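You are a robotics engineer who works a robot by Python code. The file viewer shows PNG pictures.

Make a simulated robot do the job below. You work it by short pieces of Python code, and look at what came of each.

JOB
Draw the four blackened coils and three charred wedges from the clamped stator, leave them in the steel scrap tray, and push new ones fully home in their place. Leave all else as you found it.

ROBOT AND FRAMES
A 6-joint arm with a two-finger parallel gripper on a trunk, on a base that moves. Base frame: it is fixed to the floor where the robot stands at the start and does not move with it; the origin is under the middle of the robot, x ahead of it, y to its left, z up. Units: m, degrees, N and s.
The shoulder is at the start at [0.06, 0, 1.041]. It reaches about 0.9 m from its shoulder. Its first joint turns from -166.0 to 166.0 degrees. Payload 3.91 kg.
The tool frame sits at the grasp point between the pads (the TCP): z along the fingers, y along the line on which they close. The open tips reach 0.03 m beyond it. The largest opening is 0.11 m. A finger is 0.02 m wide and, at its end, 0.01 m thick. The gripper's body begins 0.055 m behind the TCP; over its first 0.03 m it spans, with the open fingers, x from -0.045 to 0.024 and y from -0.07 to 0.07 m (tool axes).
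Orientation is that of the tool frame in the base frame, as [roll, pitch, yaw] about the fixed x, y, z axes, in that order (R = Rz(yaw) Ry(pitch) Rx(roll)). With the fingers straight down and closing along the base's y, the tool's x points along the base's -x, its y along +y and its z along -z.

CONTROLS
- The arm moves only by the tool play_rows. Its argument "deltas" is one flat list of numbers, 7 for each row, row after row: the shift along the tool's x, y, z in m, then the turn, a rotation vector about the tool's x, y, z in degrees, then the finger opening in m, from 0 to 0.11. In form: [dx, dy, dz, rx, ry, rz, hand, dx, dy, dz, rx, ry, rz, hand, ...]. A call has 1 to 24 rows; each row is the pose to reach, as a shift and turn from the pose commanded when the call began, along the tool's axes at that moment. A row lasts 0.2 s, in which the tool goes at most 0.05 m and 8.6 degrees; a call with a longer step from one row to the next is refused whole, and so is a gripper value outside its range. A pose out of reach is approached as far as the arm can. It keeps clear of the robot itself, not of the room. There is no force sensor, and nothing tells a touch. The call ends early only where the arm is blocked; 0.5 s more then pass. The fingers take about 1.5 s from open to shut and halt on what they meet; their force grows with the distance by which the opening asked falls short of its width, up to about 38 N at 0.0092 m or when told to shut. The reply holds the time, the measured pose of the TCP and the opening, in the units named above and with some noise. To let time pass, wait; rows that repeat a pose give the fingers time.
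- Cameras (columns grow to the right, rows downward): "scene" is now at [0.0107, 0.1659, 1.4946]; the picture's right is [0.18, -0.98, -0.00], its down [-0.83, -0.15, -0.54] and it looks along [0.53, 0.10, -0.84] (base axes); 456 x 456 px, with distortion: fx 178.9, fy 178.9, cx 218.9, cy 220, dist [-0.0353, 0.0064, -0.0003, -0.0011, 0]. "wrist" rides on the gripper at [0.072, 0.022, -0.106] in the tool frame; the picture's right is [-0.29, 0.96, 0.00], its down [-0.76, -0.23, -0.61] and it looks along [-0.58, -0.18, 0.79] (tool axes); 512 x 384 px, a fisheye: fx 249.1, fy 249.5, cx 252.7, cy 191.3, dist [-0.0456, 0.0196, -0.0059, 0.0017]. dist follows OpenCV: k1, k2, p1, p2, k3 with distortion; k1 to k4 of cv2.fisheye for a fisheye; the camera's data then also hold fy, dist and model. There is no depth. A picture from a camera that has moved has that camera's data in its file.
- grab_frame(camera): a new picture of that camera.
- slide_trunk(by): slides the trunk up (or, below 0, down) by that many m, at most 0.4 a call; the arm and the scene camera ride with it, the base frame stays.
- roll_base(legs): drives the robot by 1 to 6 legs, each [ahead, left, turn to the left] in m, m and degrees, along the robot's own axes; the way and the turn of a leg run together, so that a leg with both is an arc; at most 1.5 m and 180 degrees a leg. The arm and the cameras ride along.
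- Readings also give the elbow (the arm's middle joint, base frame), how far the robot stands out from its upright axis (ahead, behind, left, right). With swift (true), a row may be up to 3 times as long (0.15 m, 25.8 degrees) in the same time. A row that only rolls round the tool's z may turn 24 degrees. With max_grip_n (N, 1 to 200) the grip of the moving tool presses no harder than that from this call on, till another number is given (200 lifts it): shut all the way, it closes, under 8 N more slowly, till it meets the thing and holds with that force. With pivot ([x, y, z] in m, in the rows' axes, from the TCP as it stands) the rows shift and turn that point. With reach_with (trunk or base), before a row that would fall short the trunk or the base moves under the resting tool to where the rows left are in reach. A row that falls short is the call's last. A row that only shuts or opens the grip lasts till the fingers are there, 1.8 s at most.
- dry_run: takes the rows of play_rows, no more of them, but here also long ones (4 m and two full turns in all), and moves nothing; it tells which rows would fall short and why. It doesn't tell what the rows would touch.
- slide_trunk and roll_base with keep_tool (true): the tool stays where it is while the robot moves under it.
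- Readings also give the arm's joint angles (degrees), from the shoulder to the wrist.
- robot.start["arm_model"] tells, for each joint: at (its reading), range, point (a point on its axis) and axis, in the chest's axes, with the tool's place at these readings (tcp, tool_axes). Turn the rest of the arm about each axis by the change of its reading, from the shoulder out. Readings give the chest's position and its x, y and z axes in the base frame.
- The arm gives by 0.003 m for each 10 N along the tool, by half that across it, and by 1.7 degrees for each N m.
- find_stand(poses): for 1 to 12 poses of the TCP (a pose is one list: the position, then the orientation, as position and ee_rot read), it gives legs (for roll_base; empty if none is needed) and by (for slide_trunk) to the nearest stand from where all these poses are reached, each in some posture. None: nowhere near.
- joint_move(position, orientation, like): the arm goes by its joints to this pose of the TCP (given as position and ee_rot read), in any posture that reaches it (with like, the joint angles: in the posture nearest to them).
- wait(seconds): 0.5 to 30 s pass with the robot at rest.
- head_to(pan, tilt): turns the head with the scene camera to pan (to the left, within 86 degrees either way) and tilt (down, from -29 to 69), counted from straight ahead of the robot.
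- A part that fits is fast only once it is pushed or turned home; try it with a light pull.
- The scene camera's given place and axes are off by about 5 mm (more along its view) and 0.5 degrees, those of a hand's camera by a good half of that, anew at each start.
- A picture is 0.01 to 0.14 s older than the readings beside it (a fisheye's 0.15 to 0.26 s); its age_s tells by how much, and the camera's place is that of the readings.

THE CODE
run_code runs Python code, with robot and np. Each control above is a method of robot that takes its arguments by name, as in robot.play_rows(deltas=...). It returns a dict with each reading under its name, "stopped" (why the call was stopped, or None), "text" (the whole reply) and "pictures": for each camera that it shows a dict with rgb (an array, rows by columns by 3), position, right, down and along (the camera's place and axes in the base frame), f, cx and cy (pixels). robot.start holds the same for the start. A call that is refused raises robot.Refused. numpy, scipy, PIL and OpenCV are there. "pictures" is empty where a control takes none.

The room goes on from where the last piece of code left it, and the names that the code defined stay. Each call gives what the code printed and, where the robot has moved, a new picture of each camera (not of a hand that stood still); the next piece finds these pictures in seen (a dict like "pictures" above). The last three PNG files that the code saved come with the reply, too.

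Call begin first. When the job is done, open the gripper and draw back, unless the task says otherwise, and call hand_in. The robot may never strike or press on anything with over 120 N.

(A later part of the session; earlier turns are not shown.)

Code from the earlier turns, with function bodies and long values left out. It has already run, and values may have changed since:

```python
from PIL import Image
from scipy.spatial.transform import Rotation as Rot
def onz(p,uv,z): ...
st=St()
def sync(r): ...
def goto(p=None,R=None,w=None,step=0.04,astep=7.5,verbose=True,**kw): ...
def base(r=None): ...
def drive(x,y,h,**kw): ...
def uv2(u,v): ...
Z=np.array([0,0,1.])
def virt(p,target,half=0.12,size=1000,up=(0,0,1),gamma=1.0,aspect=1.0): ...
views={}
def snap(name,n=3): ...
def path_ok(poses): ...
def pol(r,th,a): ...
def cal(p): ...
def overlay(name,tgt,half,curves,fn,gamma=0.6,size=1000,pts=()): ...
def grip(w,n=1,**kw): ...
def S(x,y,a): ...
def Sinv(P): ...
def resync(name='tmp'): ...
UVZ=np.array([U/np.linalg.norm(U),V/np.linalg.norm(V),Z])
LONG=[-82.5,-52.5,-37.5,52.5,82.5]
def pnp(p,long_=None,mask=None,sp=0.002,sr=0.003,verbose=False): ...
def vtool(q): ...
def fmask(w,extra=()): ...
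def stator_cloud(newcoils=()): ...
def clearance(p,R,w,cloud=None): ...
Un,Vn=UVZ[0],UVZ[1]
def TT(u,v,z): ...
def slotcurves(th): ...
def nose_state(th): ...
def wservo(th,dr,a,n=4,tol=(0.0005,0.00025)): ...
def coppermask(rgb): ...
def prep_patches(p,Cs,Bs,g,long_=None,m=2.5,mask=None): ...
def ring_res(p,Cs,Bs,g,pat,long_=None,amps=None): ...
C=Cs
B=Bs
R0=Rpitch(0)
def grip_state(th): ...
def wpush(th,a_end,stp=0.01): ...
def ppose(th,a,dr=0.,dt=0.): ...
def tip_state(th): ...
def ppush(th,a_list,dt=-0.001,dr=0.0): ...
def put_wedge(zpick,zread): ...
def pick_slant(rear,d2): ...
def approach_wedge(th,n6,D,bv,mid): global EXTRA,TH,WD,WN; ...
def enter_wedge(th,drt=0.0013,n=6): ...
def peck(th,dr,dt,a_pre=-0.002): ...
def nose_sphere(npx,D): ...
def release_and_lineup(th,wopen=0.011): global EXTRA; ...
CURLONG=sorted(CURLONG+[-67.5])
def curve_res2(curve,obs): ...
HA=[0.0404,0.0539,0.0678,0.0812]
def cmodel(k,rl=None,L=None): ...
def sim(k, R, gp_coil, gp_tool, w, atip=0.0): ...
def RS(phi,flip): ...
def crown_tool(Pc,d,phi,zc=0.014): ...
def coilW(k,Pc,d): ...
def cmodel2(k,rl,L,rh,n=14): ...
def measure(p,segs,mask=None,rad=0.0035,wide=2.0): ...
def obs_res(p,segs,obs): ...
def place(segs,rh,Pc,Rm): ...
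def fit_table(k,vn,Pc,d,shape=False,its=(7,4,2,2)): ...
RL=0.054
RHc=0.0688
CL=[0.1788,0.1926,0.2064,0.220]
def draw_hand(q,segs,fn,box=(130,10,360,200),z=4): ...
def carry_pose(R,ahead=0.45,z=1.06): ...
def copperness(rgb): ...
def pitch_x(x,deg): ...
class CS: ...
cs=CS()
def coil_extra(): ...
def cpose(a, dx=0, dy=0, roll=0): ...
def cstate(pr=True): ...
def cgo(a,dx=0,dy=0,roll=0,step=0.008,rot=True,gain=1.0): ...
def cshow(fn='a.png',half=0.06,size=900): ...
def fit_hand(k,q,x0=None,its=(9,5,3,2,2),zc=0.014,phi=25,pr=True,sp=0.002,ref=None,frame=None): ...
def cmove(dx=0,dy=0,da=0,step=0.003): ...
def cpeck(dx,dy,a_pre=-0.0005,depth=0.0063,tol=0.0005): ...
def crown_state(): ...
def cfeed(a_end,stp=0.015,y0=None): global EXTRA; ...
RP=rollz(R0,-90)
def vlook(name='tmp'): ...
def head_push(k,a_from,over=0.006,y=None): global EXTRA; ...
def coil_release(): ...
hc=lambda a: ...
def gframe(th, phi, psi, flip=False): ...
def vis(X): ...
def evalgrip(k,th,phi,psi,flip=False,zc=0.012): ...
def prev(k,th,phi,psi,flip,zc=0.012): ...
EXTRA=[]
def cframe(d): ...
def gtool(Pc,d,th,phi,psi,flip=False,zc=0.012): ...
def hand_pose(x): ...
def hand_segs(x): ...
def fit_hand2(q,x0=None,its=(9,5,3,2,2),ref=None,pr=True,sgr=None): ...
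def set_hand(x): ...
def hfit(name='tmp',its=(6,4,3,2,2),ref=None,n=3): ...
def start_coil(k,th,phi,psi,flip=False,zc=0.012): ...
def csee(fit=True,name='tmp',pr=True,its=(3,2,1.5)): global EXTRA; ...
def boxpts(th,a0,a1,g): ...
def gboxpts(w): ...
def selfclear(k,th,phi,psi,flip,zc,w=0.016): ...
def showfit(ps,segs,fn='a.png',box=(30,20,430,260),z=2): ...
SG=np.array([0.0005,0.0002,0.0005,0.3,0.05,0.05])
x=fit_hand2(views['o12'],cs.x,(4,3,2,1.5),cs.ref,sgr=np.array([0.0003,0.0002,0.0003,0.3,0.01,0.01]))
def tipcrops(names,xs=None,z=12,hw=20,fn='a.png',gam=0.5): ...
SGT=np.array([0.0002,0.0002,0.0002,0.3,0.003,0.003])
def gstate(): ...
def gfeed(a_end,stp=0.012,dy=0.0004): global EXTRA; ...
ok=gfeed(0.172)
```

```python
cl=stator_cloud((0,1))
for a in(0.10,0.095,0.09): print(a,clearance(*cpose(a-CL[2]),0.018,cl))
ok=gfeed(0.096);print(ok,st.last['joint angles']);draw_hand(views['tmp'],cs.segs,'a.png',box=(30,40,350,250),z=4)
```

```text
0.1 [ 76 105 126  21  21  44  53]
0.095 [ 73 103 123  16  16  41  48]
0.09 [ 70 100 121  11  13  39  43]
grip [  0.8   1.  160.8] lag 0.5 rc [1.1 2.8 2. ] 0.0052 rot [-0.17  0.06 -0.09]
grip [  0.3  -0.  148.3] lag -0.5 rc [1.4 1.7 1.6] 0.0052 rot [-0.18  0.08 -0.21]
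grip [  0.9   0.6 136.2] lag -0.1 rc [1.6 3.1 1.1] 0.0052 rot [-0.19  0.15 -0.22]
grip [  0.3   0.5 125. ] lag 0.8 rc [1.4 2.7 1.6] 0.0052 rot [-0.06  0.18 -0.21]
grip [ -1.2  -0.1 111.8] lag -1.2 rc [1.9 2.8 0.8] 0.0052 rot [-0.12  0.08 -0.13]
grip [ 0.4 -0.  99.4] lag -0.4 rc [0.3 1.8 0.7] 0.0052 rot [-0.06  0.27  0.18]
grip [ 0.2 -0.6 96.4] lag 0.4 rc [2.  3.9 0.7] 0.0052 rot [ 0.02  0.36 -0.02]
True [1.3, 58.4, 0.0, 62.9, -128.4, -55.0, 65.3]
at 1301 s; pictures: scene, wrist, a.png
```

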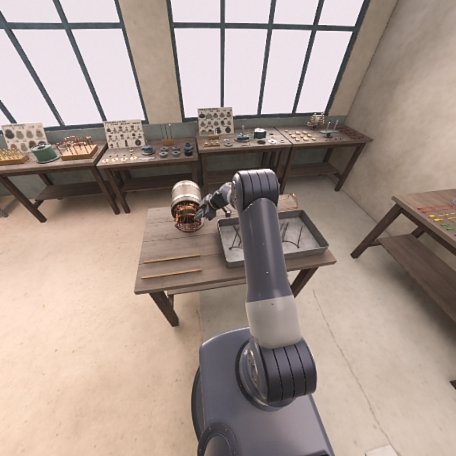

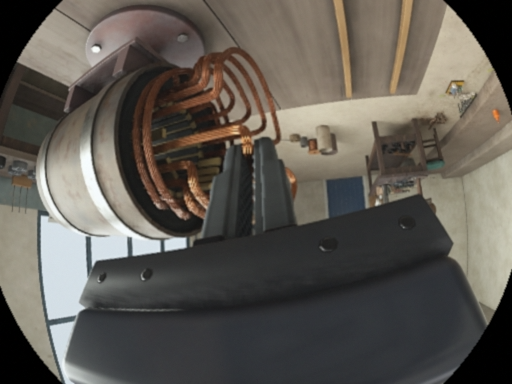

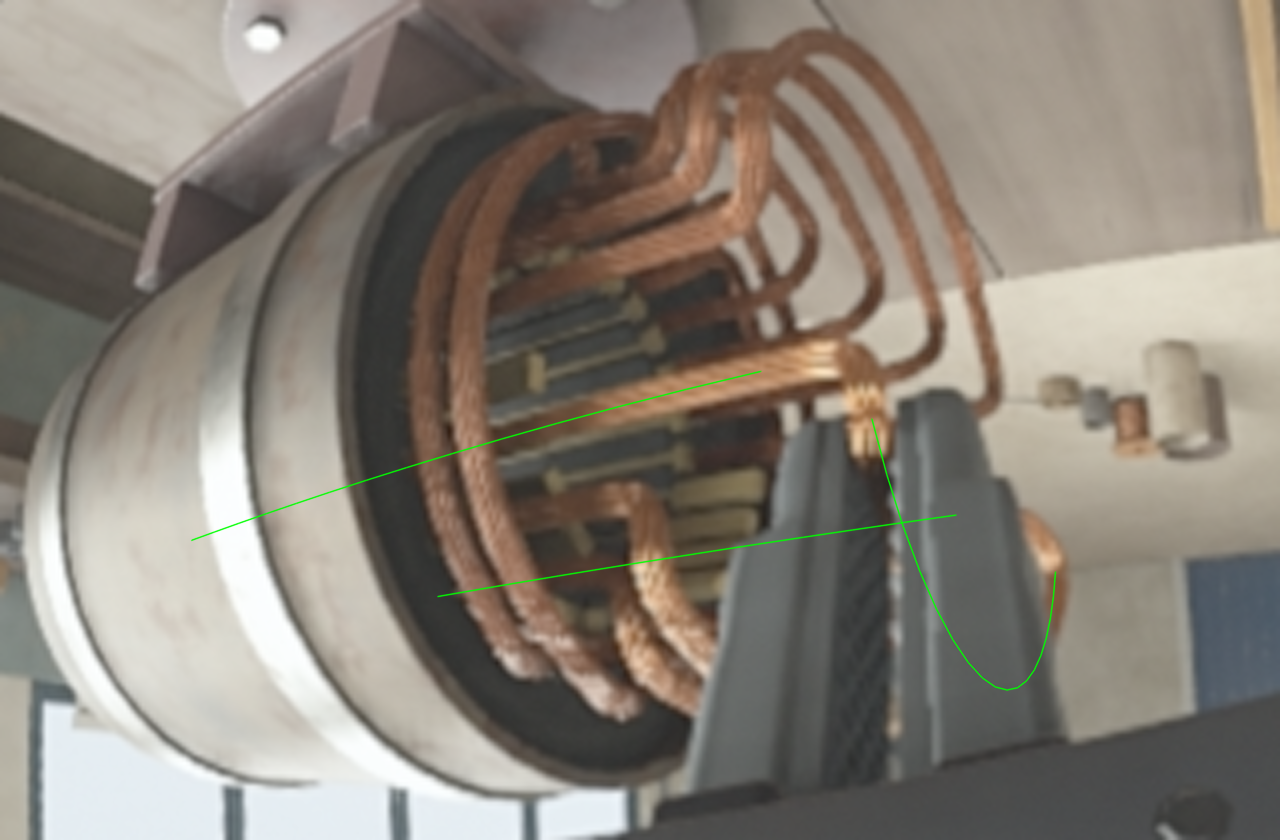

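```python
coil_release()
pa=S(0.05,0.09,0.19);pb=S(0,0.07,0.18)
print(path_ok([(pa,st.R),(pa,RP),(pb,RP),(S(0,0.07,0.09),RP)]))
```

```text
width 0.0181
[  -0.3   44.4    0.    85.  -123.1  -49.2   57.9]
[-23.3  57.1   0.  108.1  25.2 -77.4  -6.1]
[-29.6  61.5   0.  100.9  31.9 -75.8  -9.1]
[-23.8  65.3   0.   85.1  28.  -64.3 -13.3]
min |j5| 39.0
True
at 1304 s; pictures: scene, wrist
```

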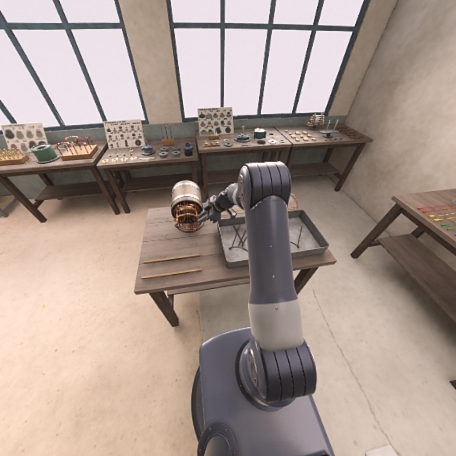

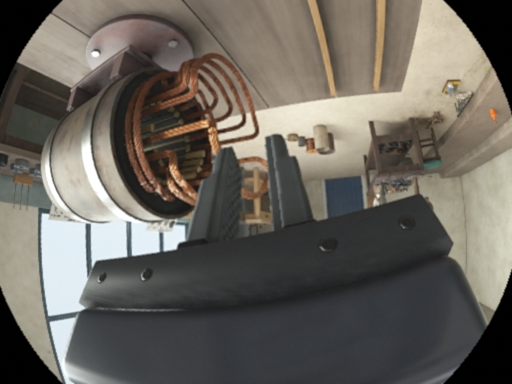

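```python
goto(pa,step=0.02,verbose=False);goto(pa,RP,w=0.0,verbose=False);goto(pb,RP,step=0.02)
head_push(2,0.100,over=0.0045,y=0.0692)
```

```text
t=1310.8 pos=[0.8945 0.0102 1.0184] rot=[ 14.7  89.3 179.2] w=0.0000 j=[-29.4, 61.1, 0.0, 101.4, 31.7, -75.7, -8.9] stop=None err [ 0.6 -1.   1.7]
  vs err [-0.58 -0.04  0.99] [-0.21  0.01  0.04]
  vs err [ 0.32 -0.44  1.11] [-0.14 -0.11  0.04]
cmd a 92.0 tip [-0.6 68.8 93.7] lag 1.7 rc [0.3 1.  1.3]
cmd a 80.0 tip [-0.2 70.1 81.4] lag 1.4 rc [ 0.6  3.5 -0.2]
cmd a 72.8 tip [-0.4 68.6 74.3] lag 1.5 rc [0.3 0.8 0.6]
cmd a 69.8 tip [ 0.4 68.3 72.6] lag 2.8 rc [0.9 0.1 1.9]
cmd a 67.3 tip [ 0.4 68.3 72.4] lag 5.1 rc [1.2 0.  4.3]
cmd a 66.3 tip [ 0.3 68.2 72.5] lag 6.2 rc [ 1.4 -0.5  5.3]
at 1327 s; pictures: scene, wrist
```

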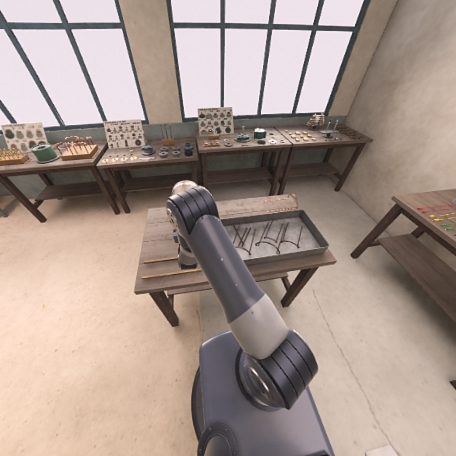

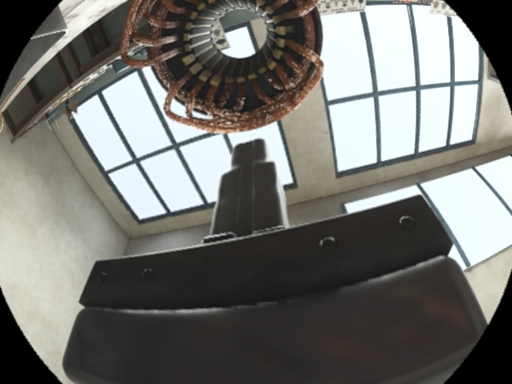

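```python
goto(S(0,0.07,0.18),RP,step=0.02,verbose=False)
for n in('t0','t1','t2','s0','g0','g1','g2'):
    q=views[n];print(n,np.round(Sinv(q['position'])*1e3),np.round(B.T@q['along'],2),np.round(Sinv(q['tp'])*1e3) if 'tp' in q else None,q.get('q'))
ims=[]
for n in('t0','t1','t2','s0','g1','g2'):
    ims.append(virt(cal(views[n]),S(0,0,0.04),0.11,500,gamma=0.6)['rgb'])
Image.fromarray(np.vstack([np.hstack(ims[:3]),np.hstack(ims[3:])])).save('a.png')
```

```text
t0 [ -0. 219. 213.] [ 0.03 -0.62 -0.78] [  1. 142. 107.] [3.5, 35.0, 0.0, 102.3, -4.1, -47.2, 163.0]
t1 [-15. 287. 129.] [ 0.11 -0.84 -0.53] [  0. 181.  56.] [0.0, 31.3, 0.0, 84.2, 48.2, -9.6, 113.9]
t2 [ -8. 237. 216.] [ 0.08 -0.76 -0.65] [  1. 142. 127.] [1.3, 28.3, 0.0, 103.8, 6.2, -31.1, 155.7]
s0 [-179.  104.  227.] [ 0.81 -0.18 -0.55] [-78.  83. 149.] [-19.2, 43.2, 0.0, 103.8, 44.9, -65.2, 68.1]
g0 [ -8.  40. 292.] [ 0.57 -0.19 -0.8 ] [ 62.  13. 178.] [14.5, 51.1, 0.0, 113.6, -14.3, -74.9, 94.2]
g1 [-37. 109. 268.] [ 0.57 -0.19 -0.8 ] [ 32.  83. 158.] [8.8, 39.3, 0.0, 112.3, -9.3, -61.6, 94.9]
g2 [-111.   79.  280.] [ 0.57 -0.19 -0.8 ] [-38.  53. 169.] [-3.5, 43.7, 0.0, 114.3, 4.5, -67.7, 88.8]
at 1328 s; pictures: scene, wrist, a.png
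```

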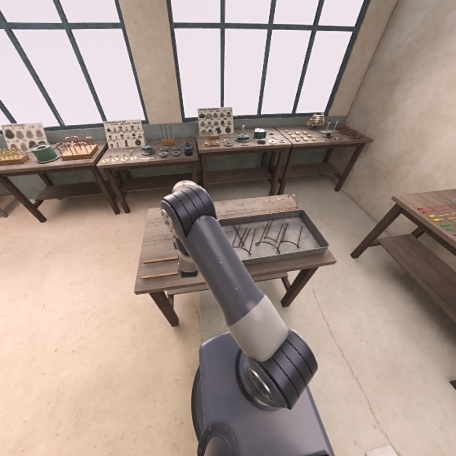

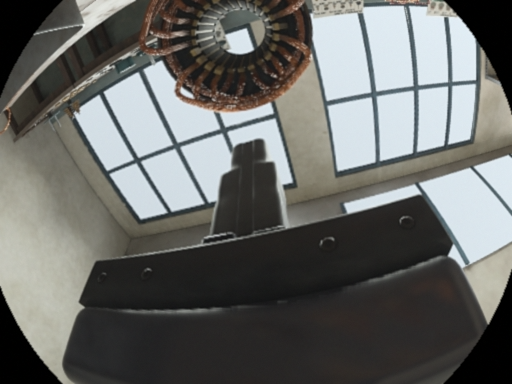

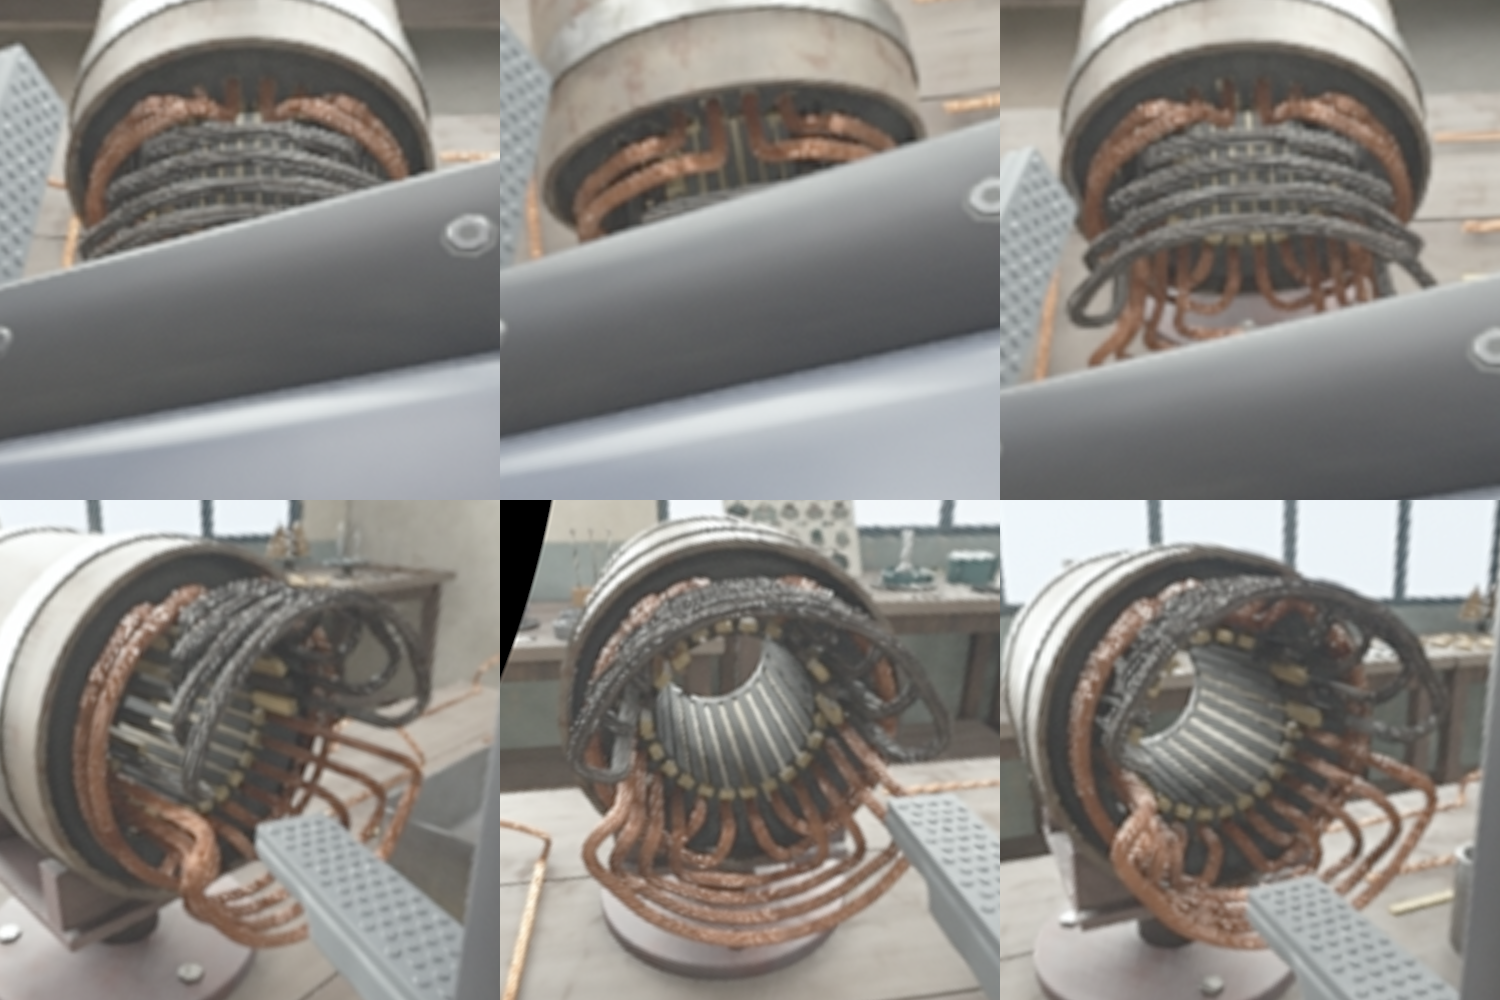

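```python
t2=views['t2'];pm=S(0,0.12,0.2)
ok=path_ok([(pm,R0),(pm,t2['tR']),(t2['tp'],t2['tR'])])
if ok:
    goto(pm,R0,w=0.11,verbose=False);goto(pm,t2['tR'],verbose=False);goto(t2['tp'],t2['tR'],step=0.02)
    v=vlook('o20');vo=pnp(t2,LONG,fmask(0.11))
    print(np.round(Sinv(v['position'])*1e3,1),np.round(Sinv(vo['position'])*1e3,1))
    cv=[(cmodel(k)[22:-22]+[0,0,HA[k]])@B.T+C for k in range(4)]
    a=overlay(vo,S(0,0.05,0.05),0.08,cv,None,size=800)[0];b_=overlay(v,S(0,0.05,0.05),0.08,cv[:3],None,size=800)[0]
    Image.fromarray(np.hstack([a,b_])).save('a.png')
```

```text
[-31.   52.4   0.  107.   33.8 -73.6  78.9]
[-32.2  45.8   0.  106.4  44.2 -57.4 140.3]
[-26.8  47.2   0.   94.4  43.7 -47.7 133.7]
min |j5| 47.7
t=1335.1 pos=[0.8446 0.0275 1.0922] rot=[ 119.7  -66.7 -136.5] w=0.1100 j=[-26.7, 46.8, 0.0, 94.6, 43.7, -47.5, 133.5] stop=None err [0.4 1.2 2.2]
[ -7.6 239.9 214.4] [ -8.6 235.7 214.6]
at 1336 s; pictures: scene, wrist, a.png
```

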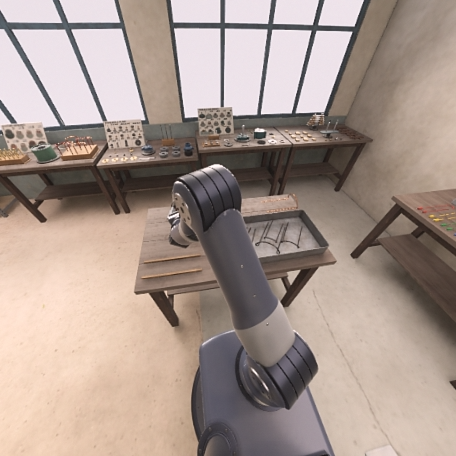

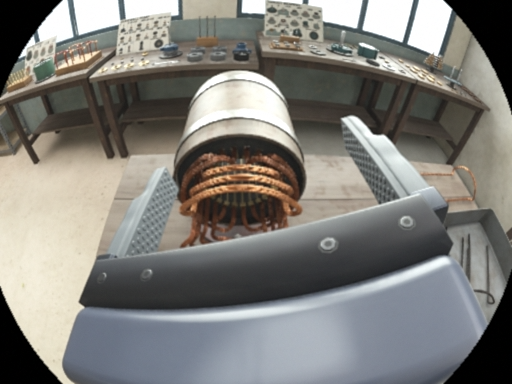

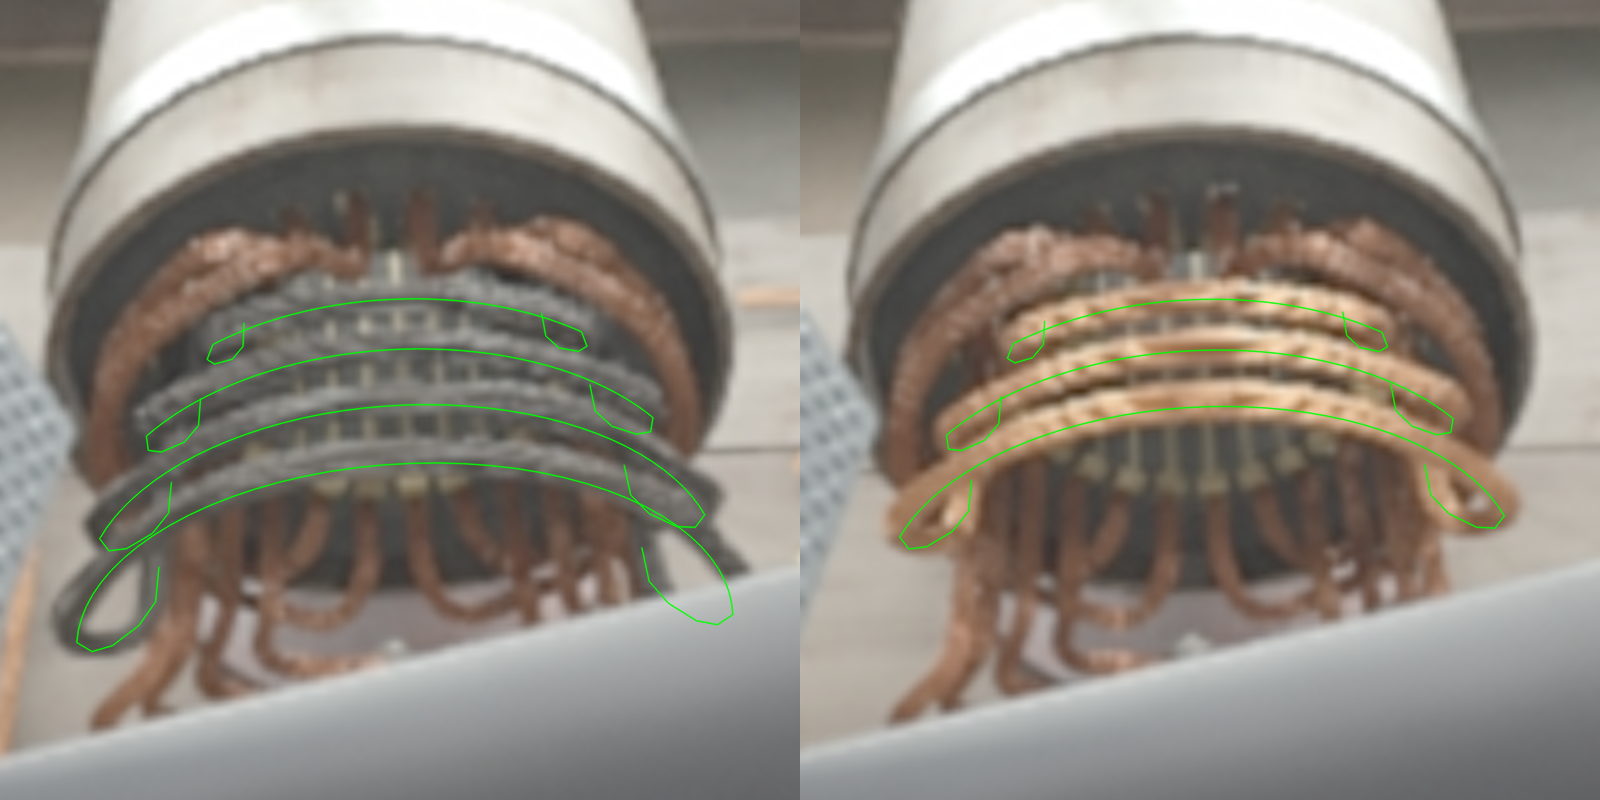

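```python
p=carry_pose(R0,0.46,1.24);assert path_ok([(pm,t2['tR']),(p,R0)])
goto(pm,t2['tR'],verbose=False);goto(p,R0,w=0.06)
drive(*uv2(1.45,-0.6),165)
drive(*uv2(0.7,-0.6),165)
b=base();r=robot.roll_base(legs=[[0,0,90.],[0,0,float(90+165-b[2])]]);sync(r);print(base())
drive(*uv2(0.0,-0.6),-15)
drive(*uv2(0.0,0.2),-15)
print(UVZ@np.r_[base()[:2],0])
r=robot.head_to(pan=50,tilt=50)
```

```text
[-32.2  45.8   0.  106.4  44.2 -57.4 140.3]
[  0.4   4.5   0.  133.9   1.1 -49.3  89.4]
min |j5| 49.3
t=1340.2 pos=[1.0653 0.1616 1.241 ] rot=[  89.3   -0.1 -105.7] w=0.0596 j=[0.1, 4.2, 0.0, 133.8, 1.9, -48.8, 88.9] stop=None err [-0.7  1.7  1. ]
t=1345.8 pos=[ 0.8042 -0.8406  1.2373] rot=[  89.3   -0.1 -106.5] w=0.0596 j=[0.1, 4.3, 0.0, 133.8, 1.9, -48.8, 88.9] stop=None [  1.2512  -0.9685 165.1   ]
t=1349.9 pos=[ 0.054  -0.6333  1.2374] rot=[  89.3   -0.2 -105.9] w=0.0596 j=[0.1, 4.3, 0.0, 133.8, 1.9, -48.8, 88.9] stop=None [  0.5076  -0.7532 165.5   ]
[  0.504   -0.7529 -16.3   ]
t=1361.9 pos=[ 0.2914 -0.707   1.2378] rot=[89.3 -0.1 73. ] w=0.0596 j=[0.1, 4.3, 0.0, 133.8, 1.9, -48.8, 88.9] stop=None [ -0.1546  -0.5773 -15.7   ]
t=1366.4 pos=[0.5004 0.0579 1.2379] rot=[89.3 -0.1 72.6] w=0.0596 j=[-2.3, 4.3, 0.0, 133.8, 5.0, -48.9, 86.3] stop=None [  0.056    0.1963 -16.1   ]
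[0.0043 0.2041 0.    ]
at 1368 s; pictures: scene, wrist
```

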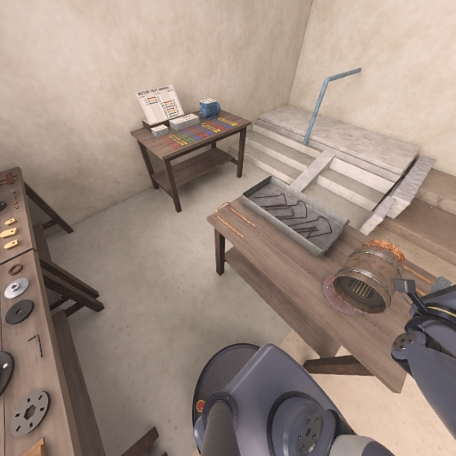

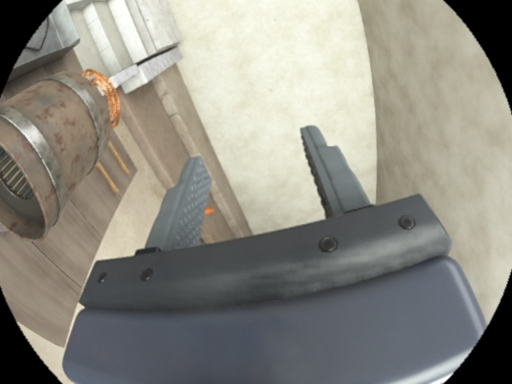

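```python
sc=seen['scene']
for uv in((17,168),(36,255),(70,440),(207,218),(216,213),(243,239),(229,205),(256,226)):
    print(uv,np.round(UVZ@onz(sc,np.array(uv,float),0.782),3))
for th in(52,56,60,64):
    for phi,psi in((70,15),(75,15),(75,10),(80,15),(75,20)):
        e=evalgrip(3,th,phi,psi,True,0.014);print(th,phi,psi,selfclear(3,th,phi,psi,True,0.014)[3:],round(e['body']*1e3),round(e['fing']*1e3),e['tv'].round(),np.round(e['cam']*1e3))
```

```text
(17, 168) [-0.445  2.517  0.782]
(36, 255) [-0.436  1.397  0.782]
(70, 440) [-0.455  0.571  0.782]
(207, 218) [0.418 0.993 0.782]
(216, 213) [0.486 0.988 0.782]
(243, 239) [0.47  0.739 0.782]
(229, 205) [0.596 0.986 0.782]
(256, 226) [0.595 0.753 0.782]
52 70 15 [7.2 8.4 5.2 6.6] 46 20 [42. 86.] [170.  86.  65.]
52 75 15 [7.  8.3 5.3 6.8] 51 21 [52. 77.] [174.  90.  55.]
52 75 10 [7.3 8.9 5.6 7.5] 38 21 [58. 74.] [178.  78.  54.]
52 80 15 [6.9 8.2 5.5 6.9] 55 22 [50. 66.] [178.  92.  44.]
52 75 20 [6.7 7.8 5.  6.2] 63 21 [44. 78.] [169. 101.  55.]
56 70 15 [7.6 8.5 5.6 6.7] 34 16 [43. 83.] [176.  74.  65.]
56 75 15 [7.4 8.4 5.7 6.9] 38 17 [51. 77.] [180.  77.  55.]
56 75 10 [7.7 9.  6.1 7.5] 25 17 [58. 74.] [184.  66.  54.]
56 80 15 [7.3 8.2 5.9 7. ] 42 18 [52. 67.] [184.  80.  44.]
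56 75 20 [7.1 7.8 5.3 6.3] 50 17 [46. 75.] [176.  88.  55.]
60 70 15 [7.5 8.6 5.5 6.8] 21 13 [44. 80.] [180.  62.  65.]
60 75 15 [7.4 8.5 5.7 6.9] 25 13 [53. 77.] [185.  65.  55.]
60 75 10 [7.6 9.1 6.  7.6] 12 14 [59. 74.] [188.  53.  54.]
60 80 15 [7.2 8.3 5.8 7.1] 28 14 [54. 67.] [189.  67.  44.]
60 75 20 [7.  7.9 5.3 6.3] 37 13 [46. 72.] [181.  76.  55.]
64 70 15 [7.3 8.7 5.1 6.9] 8 9 [44. 77.] [184.  49.  65.]
64 75 15 [7.  8.5 5.3 7. ] 12 10 [54. 75.] [189.  51.  55.]
64 75 10 [6.9 9.2 5.6 7.7] -1 10 [61. 75.] [191.  40.  54.]
64 80 15 [6.2 8.4 5.5 7.2] 14 10 [56. 67.] [193.  53.  44.]
64 75 20 [6.8 8.  4.9 6.4] 24 9 [47. 69.] [186.  63.  55.]
at 1368 s; pictures: none, as the robot has not moved
```

```python
robot.head_to(pan=-10,tilt=45)
drive(*uv2(0.0,1.06),-15);resync();print(UVZ@np.r_[base()[:2],0],UVZ@st.p)
GP=(56,73,11,True,0.014)
Pc=TT(0.535,0.98,0.7852+RHc-RL*np.cos(np.radians(82.5)));d=-Vn
pg,Rg=gtool(Pc,d,*GP)
pa=TT(0.44,1.05,0.98);p0=pg-Rg[:,2]*0.07+Z*0.09;p1=pg-Rg[:,2]*0.08+Z*0.02
assert path_ok([(pa,st.R),(p0,Rg),(p1,Rg),(pg,Rg)])
goto(pa,verbose=False);goto(p0,Rg,w=0.06);snap('q0')
goto(p0-Vn*0.11-Z*0.03,Rg,step=0.025,verbose=False);snap('q2')
showfit([cal(views[n]) for n in('q0','q2')],place(cmodel2(3,RL,CL[3],RHc),RHc,Pc,cframe(d)),box=(30,0,430,240))
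```

```text
t=1374.6 pos=[0.7224 0.8847 1.241 ] rot=[89.3  0.  72.2] w=0.0596 j=[0.1, 4.2, 0.0, 133.8, 1.8, -48.8, 88.9] stop=None [  0.2757   1.0157 -16.3   ]
[0.0086 1.0524 0.    ] [0.4744 1.0383 1.2422]
fail [0.6923 0.9038 0.98  ] [  -3.7   73.8    0.   131.5    5.9 -115.    92.6] 0.0065
Traceback (most recent call last):
  File "code166", line 7, in <module>
    assert path_ok([(pa,st.R),(p0,Rg),(p1,Rg),(pg,Rg)])
           ~~~~~~~^^^^^^^^^^^^^^^^^^^^^^^^^^^^^^^^^^^^^
AssertionError
at 1375 s; pictures: scene, wrist
```

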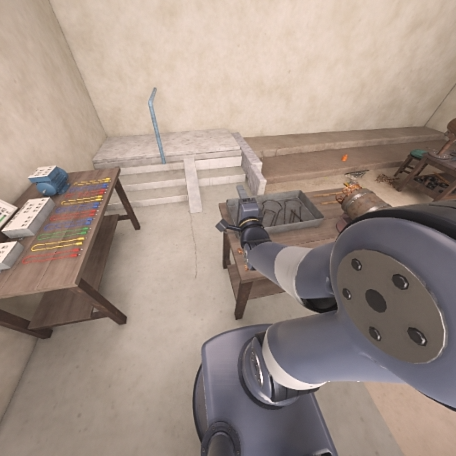

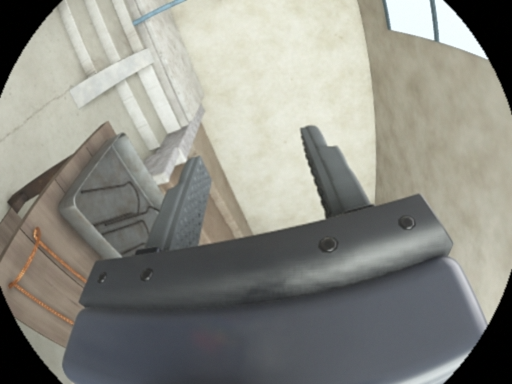

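```python
pa=TT(0.47,1.04,1.01)
assert path_ok([(pa,st.R),(p0,Rg),(p1,Rg),(pg,Rg)])
goto(pa,verbose=False);goto(p0,Rg,w=0.06);snap('q0')
goto(p0-Vn*0.11-Z*0.03,Rg,step=0.025,verbose=False);snap('q2')
showfit([cal(views[n]) for n in('q0','q2')],place(cmodel2(3,RL,CL[3],RHc),RHc,Pc,cframe(d)),box=(30,0,430,240))
```

```text
[  -0.2   65.4    0.   130.8    1.8 -106.8   90.6]
[ -3.4  39.9   0.  134.3  27.7 -41.7 -16.6]
[ -4.3  56.5   0.  131.9  23.  -54.6  -8.4]
[  1.3  69.9   0.  116.9  18.4 -53.3 -10. ]
min |j5| 41.7
t=1380.5 pos=[0.6615 0.8642 0.9648] rot=[-166.9   45.4  160.7] w=0.0596 j=[-3.5, 39.7, 0.0, 134.7, 27.2, -41.7, -16.1] stop=None err [-1.1  0.6  0.7]
at 1383 s; pictures: scene, wrist, a.png
```

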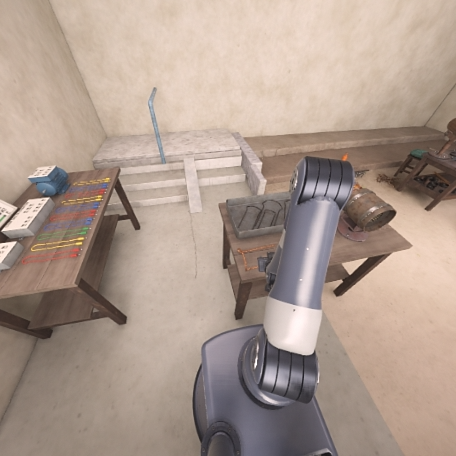

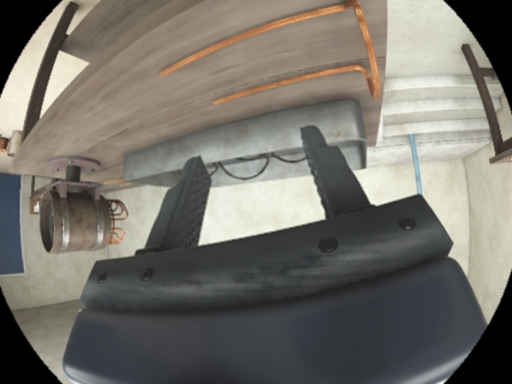

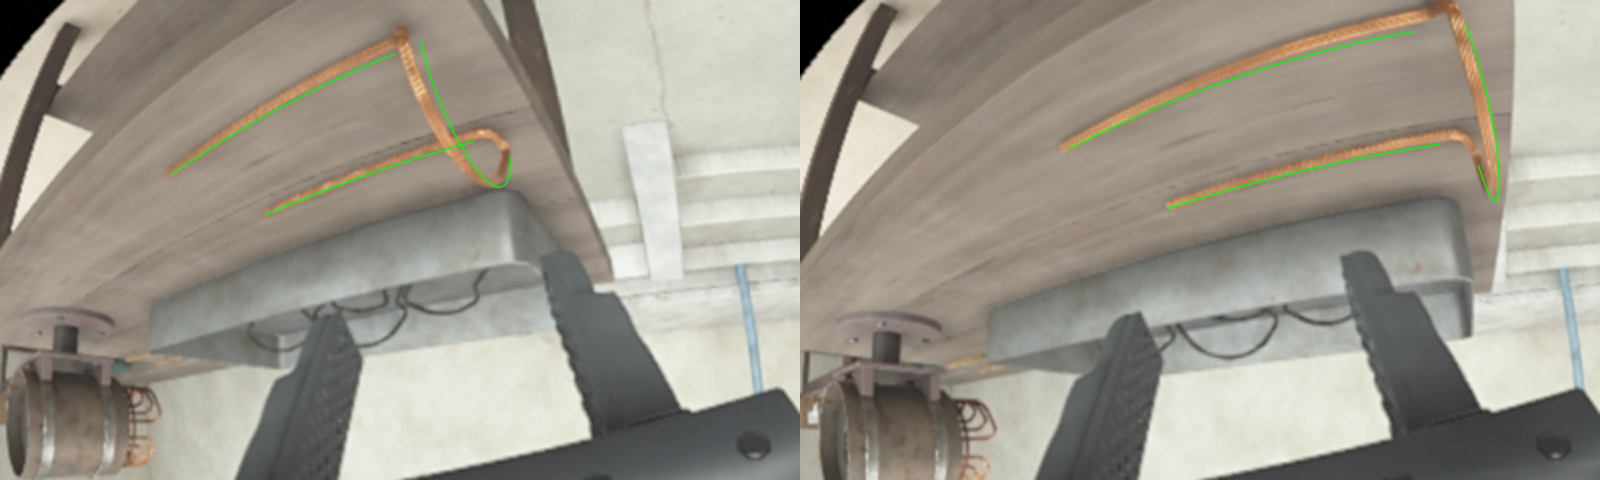

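```python
Pc,d,ps,segs=fit_table(3,['q0','q2'],Pc,d,shape=False,its=(12,9,6,4,2));print(UVZ@d)
pg,Rg=gtool(Pc,d,*GP);p1=pg-Rg[:,2]*0.07+Z*0.02
goto(p1,Rg,w=0.06,step=0.025,verbose=False);snap('q1')
Pc,d,ps,segs=fit_table(3,['q0','q1','q2'],Pc,d,shape=True,its=(6,4,2,2));print(UVZ@d)
pg,Rg=gtool(Pc,d,*GP);grip(0.022,2)
goto(pg-Rg[:,2]*0.03,Rg,step=0.015);snap('q3')
Pc,d,ps,segs=fit_table(3,['q0','q1','q2','q3'],Pc,d,shape=True,its=(4,2,2));print(UVZ@d)
showfit([ps[1],ps[3]],segs)
pg,Rg=gtool(Pc,d,*GP);vp,vR=vtool(ps[-1]);print('target in tool',(pg-vp)@vR*1e3,'cmd-vis',(st.p-vp)*1e3, np.round(Rot.from_matrix(st.R@vR.T).as_rotvec(degrees=True),2))
```

```text
n [45, 39] rms 0.73 shape [ 0.4345 -0.0702  0.0316] crown [0.5273 0.9763 0.8447] legz 0.783
widths [[7.3, 6.4, 6.2], [6.7, 6.0, 8.3]]
[ 0.0371 -0.9993  0.    ]
n [45, 45, 39] rms 0.56 shape [ 0.1988 -3.0688  0.013 ] crown [0.5265 0.9767 0.8464] legz 0.7847
widths [[7.2, 6.4, 6.2], [6.8, 6.1, 5.9], [6.6, 5.9, 7.9]]
[ 0.0335 -0.9994  0.    ]
width 0.0217
t=1387.6 pos=[0.6753 0.8419 0.8462] rot=[-166.5   45.4  163. ] w=0.0217 j=[2.2, 67.6, 0.0, 123.9, 14.8, -58.1, -8.9] stop=None err [-0.2 -0.  -0. ]
n [45, 45, 39, 27] rms 0.51 shape [ 0.2505 -2.7697  0.1555] crown [0.5268 0.9764 0.8462] legz 0.7843
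widths [[7.2, 6.4, 6.2], [6.8, 6.1, 5.9], [6.6, 5.9, 7.8], [6.8, 5.9, 5.7]]
[ 0.0332 -0.9994  0.    ]
target in tool [-0.9645 -0.8206 29.3649] cmd-vis [-0.2659 -0.2925  1.5017] [ 0.01 -0.06 -0.2 ]
at 1388 s; pictures: scene, wrist, a.png
```

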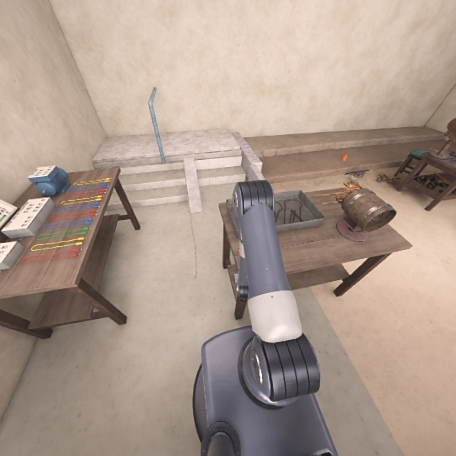

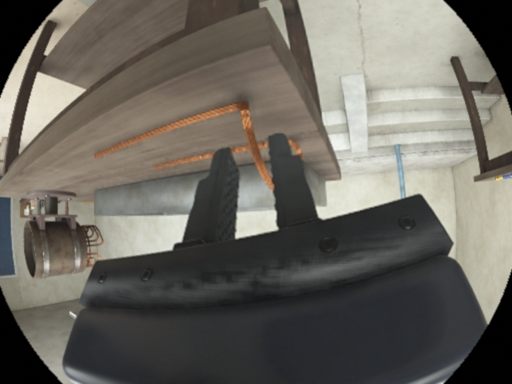

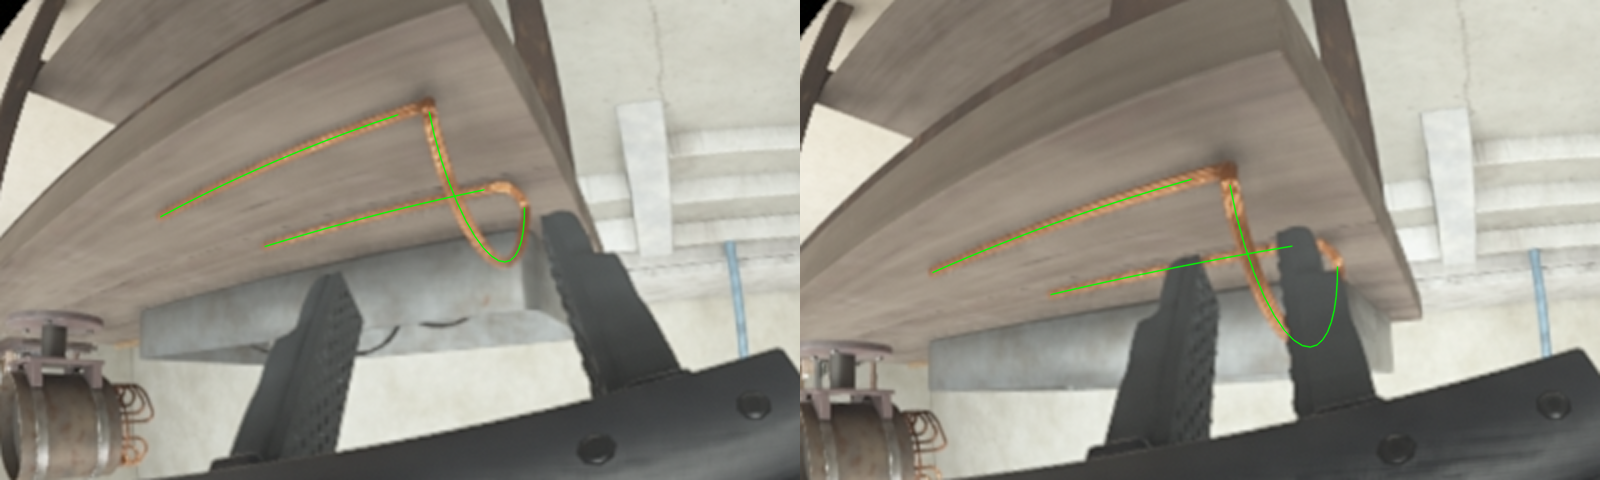

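```python
start_coil(3,*GP);cs.L=CL[3]-0.0028
off=st.p-vp
goto(pg+off,Rg,w=0.02,step=0.008);q=hfit('q4')
grip(0.0,2);q=hfit('q5')
goto(st.p+Z*0.02,step=0.004);q=hfit('q6',its=(9,6,4,3,2))
robot.wait(seconds=5);q=hfit('q7')
draw_hand(q,cs.segs,'a.png',box=(50,80,350,230),z=5)
```

```text
t=1389.5 pos=[0.6927 0.83   0.8263] rot=[-166.6   45.2  162.9] w=0.0197 j=[3.5, 70.2, 0.0, 118.6, 14.2, -55.5, -10.0] stop=None err [-0.5  1.5 -0.7]
t 1390.0 hand n [8, 14, 3] tipres [-0.0, 0.0] rms 0.34 pos [ 1.4 -1.6 -1.8] rot [-0.03 -0.18 -0.22]
width 0.0055
t 1391.4 hand n [8, 14, 2] tipres [-0.1, 0.1] rms 0.21 pos [ 0.6 -0.6 -2. ] rot [ 0.35 -0.52 -0.33]
t=1393.3 pos=[0.6939 0.8292 0.8469] rot=[-166.6   45.2  162.8] w=0.0057 j=[3.6, 66.0, 0.0, 120.7, 14.4, -53.1, -10.6] stop=None err [ 0.7  0.7 -0.1]
t 1393.8 hand n [8, 14, 2] tipres [0.0, -0.0] rms 0.18 pos [ 0.7 -0.6 -2. ] rot [ 0.48 -0.72 -0.32]
t 1399.3 hand n [8, 14, 2] tipres [0.2, -0.1] rms 0.2 pos [ 0.6 -0.6 -1.6] rot [ 0.58 -0.81 -0.34]
at 1399 s; pictures: scene, wrist, a.png
```

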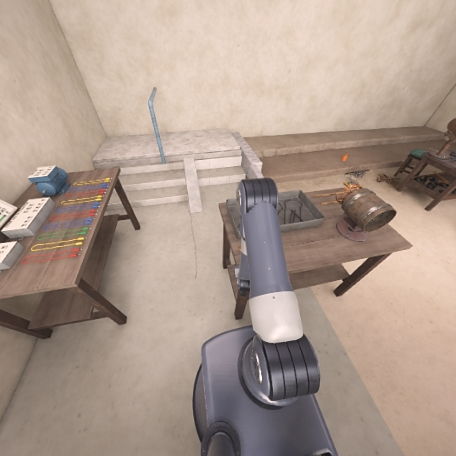

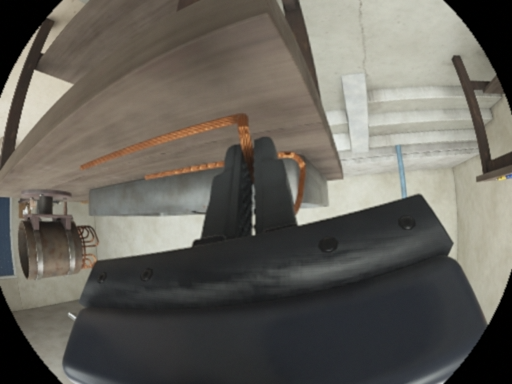

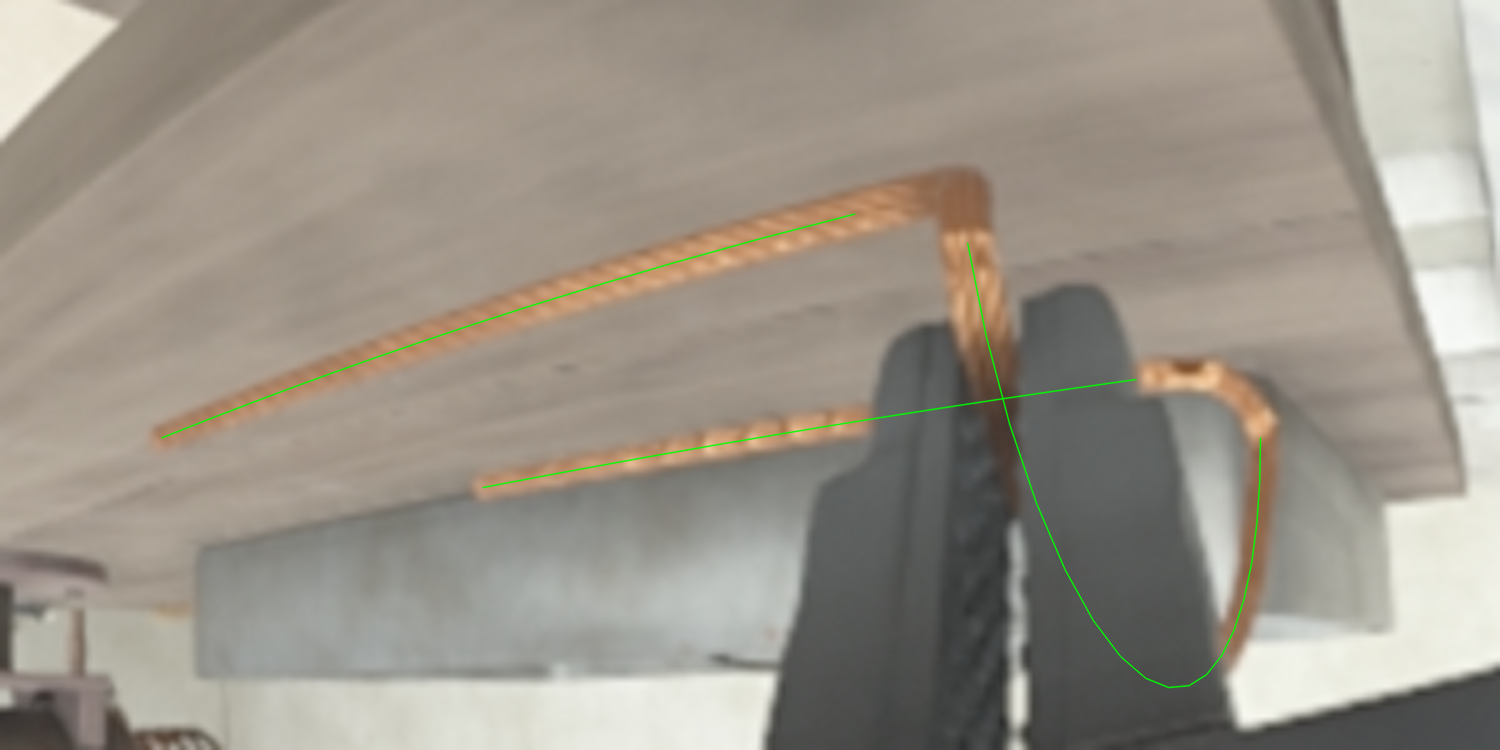

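```python
ref=np.r_[cs.x[:3]*[1,0.6,0.8],0,0,0];cs.ref=cs.x.copy()
Rins=cpose(0.05)[1];Rcar=Rot.from_euler('z',180,degrees=True).as_matrix()@Rins
pa=TT(0.46,0.99,0.97);pb=TT(0.46,1.02,0.97);pc=TT(0.46,1.02,1.17)
assert path_ok([(pa,st.R),(pb,Rcar),(pc,Rcar)])
goto(st.p+Z*0.05,step=0.01,verbose=False);q=snap('q8');set_hand(fit_hand2(q,cs.x,(6,4,3,2),ref,sgr=SG))
goto(pa,step=0.015,verbose=False);goto(pb,Rcar,astep=3.5);goto(pc,step=0.02)
q=snap('q10');set_hand(fit_hand2(q,cs.x,(9,6,4,3,2),ref,sgr=SG))
M=(cmodel(3)-[0,RHc,0])@cs.Rm.T+cs.Pc;W=(M@st.R.T+st.p)@UVZ.T;print(W.min(0),W.max(0))
print([np.round((P@st.R.T+st.p)[:,2].min(),3) for P in gboxpts(0.006)])
draw_hand(q,cs.segs,'a.png',box=(40,80,350,230),z=4)
```

```text
[  0.8  39.1   0.  128.3  24.3 -35.2 -20. ]
[  26.1   45.4    0.   106.4 -116.2  -54.6   20.7]
[  26.1   19.     0.    99.7 -130.2  -73.3   51.5]
min |j5| 35.2
t 1401.3 hand n [8, 14, 2] tipres [-0.1, 0.1] rms 0.14 pos [ 0.4 -0.4 -1.4] rot [ 0.72 -0.74 -0.03]
t=1408.7 pos=[0.7025 0.871  0.9697] rot=[-165.    45.2 -108.1] w=0.0057 j=[26.1, 45.3, 0.0, 106.7, -116.1, -54.6, 20.6] stop=None err [-1.5  1.3 -0.3]
t=1411.3 pos=[0.7007 0.8692 1.1734] rot=[-164.9   45.  -108.1] w=0.0057 j=[26.4, 18.4, 0.0, 99.8, -130.4, -73.7, 51.7] stop=None err [-3.3 -0.5  3.4]
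t 1411.8 hand n [9, 14, 1] tipres [0.3, -0.3] rms 0.28 pos [ 0.5 -0.4 -1.2] rot [ 3.35 -1.23  1.16]
[0.4637 1.0175 1.1275] [0.6907 1.1516 1.1899]
[np.float64(1.177), np.float64(1.184), np.float64(1.151), np.float64(1.146), np.float64(1.158), np.float64(1.143), np.float64(1.154)]
at 1412 s; pictures: scene, wrist, a.png
```

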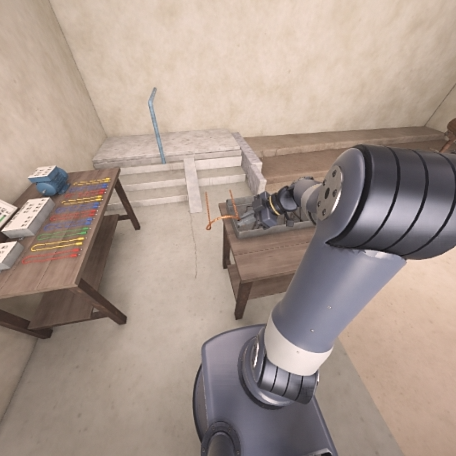

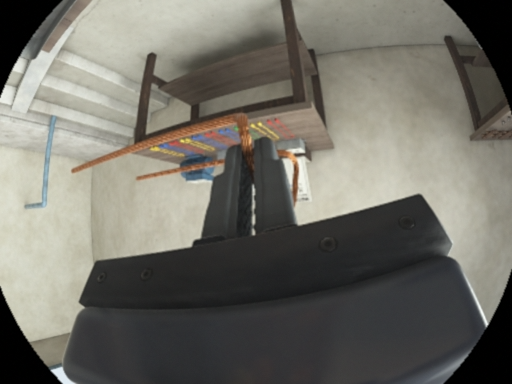

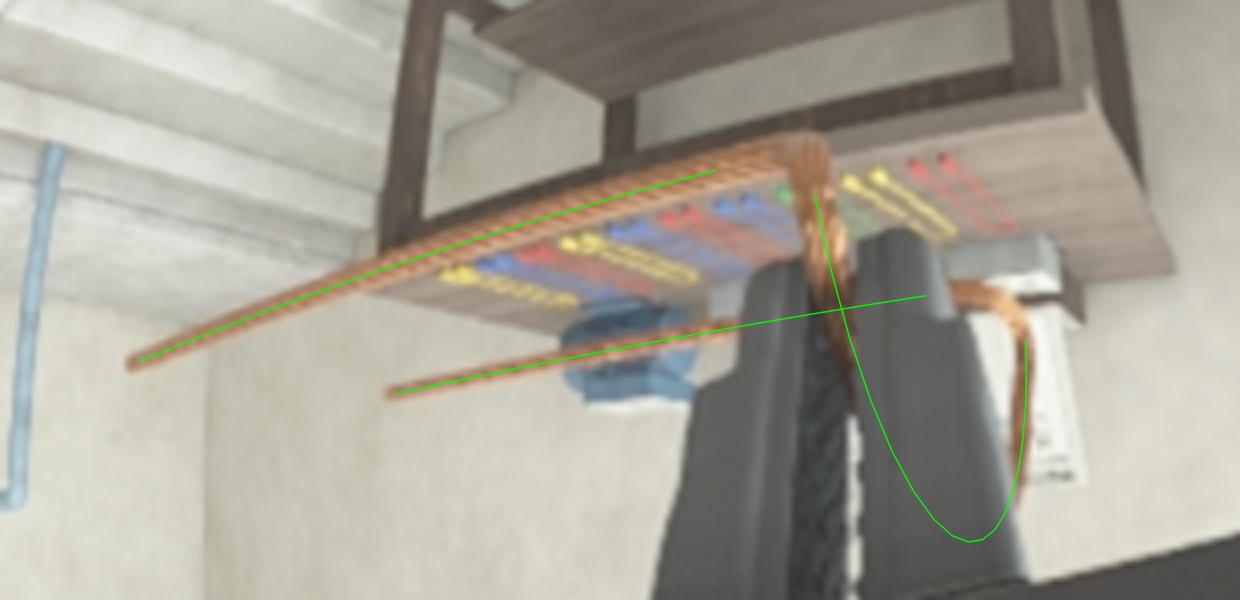

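```python
drive(*uv2(0.0,0.25),-15)
drive(*uv2(0.0,-0.6),-15)
drive(*uv2(0.8,-0.6),-15)
b=base();r=robot.roll_base(legs=[[0,0,-90.],[0,0,float(-(89+(b[2]+15)))]]);sync(r);print(base())
drive(*uv2(1.5,-0.6),165)
q=snap('q11');set_hand(fit_hand2(q,cs.x,(9,6,4,3,2),ref,sgr=SG))
draw_hand(q,cs.segs,'a.png',box=(30,80,350,230),z=4)
drive(*uv2(1.46,0.42),165);resync()
print(UVZ@np.r_[base()[:2],0],UVZ@st.p)
```

```text
t=1416.3 pos=[0.4909 0.0978 1.1712] rot=[-164.9   45.1 -106.8] w=0.0057 j=[24.9, 17.7, 0.0, 100.6, -130.3, -72.4, 52.6] stop=None [  0.068    0.2351 -15.2   ]
t=1420.7 pos=[ 0.2788 -0.7235  1.1702] rot=[-164.9   45.3 -106.2] w=0.0057 j=[26.4, 18.5, 0.0, 99.8, -130.4, -73.7, 51.7] stop=None [ -0.1502  -0.5867 -14.4   ]
t=1425.2 pos=[ 1.0394 -0.9328  1.17  ] rot=[-164.9   45.1 -107.5] w=0.0057 j=[26.4, 18.5, 0.0, 99.8, -130.4, -73.7, 51.7] stop=None [  0.6139  -0.7849 -15.7   ]
[  0.6141  -0.7864 165.4   ]
t=1437.2 pos=[ 0.8828 -0.8235  1.1693] rot=[-164.9   45.1   72.9] w=0.0057 j=[26.4, 18.5, 0.0, 99.8, -130.4, -73.7, 51.8] stop=None [  1.3107  -0.9651 165.    ]
t 1437.7 hand n [9, 14, 2] tipres [-0.1, 0.1] rms 0.34 pos [ 0.5 -0.4 -1.4] rot [ 3.8  -1.25  1.59]
t=1443.0 pos=[1.1097 0.2064 1.1717] rot=[-164.9   45.3   72.3] w=0.0057 j=[26.4, 18.5, 0.0, 99.8, -130.4, -73.7, 51.7] stop=None [  1.5298   0.0591 164.3   ]
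[1.4645 0.4454 0.    ] [1.0201 0.4809 1.1732]
at 1443 s; pictures: scene, wrist, a.png
```

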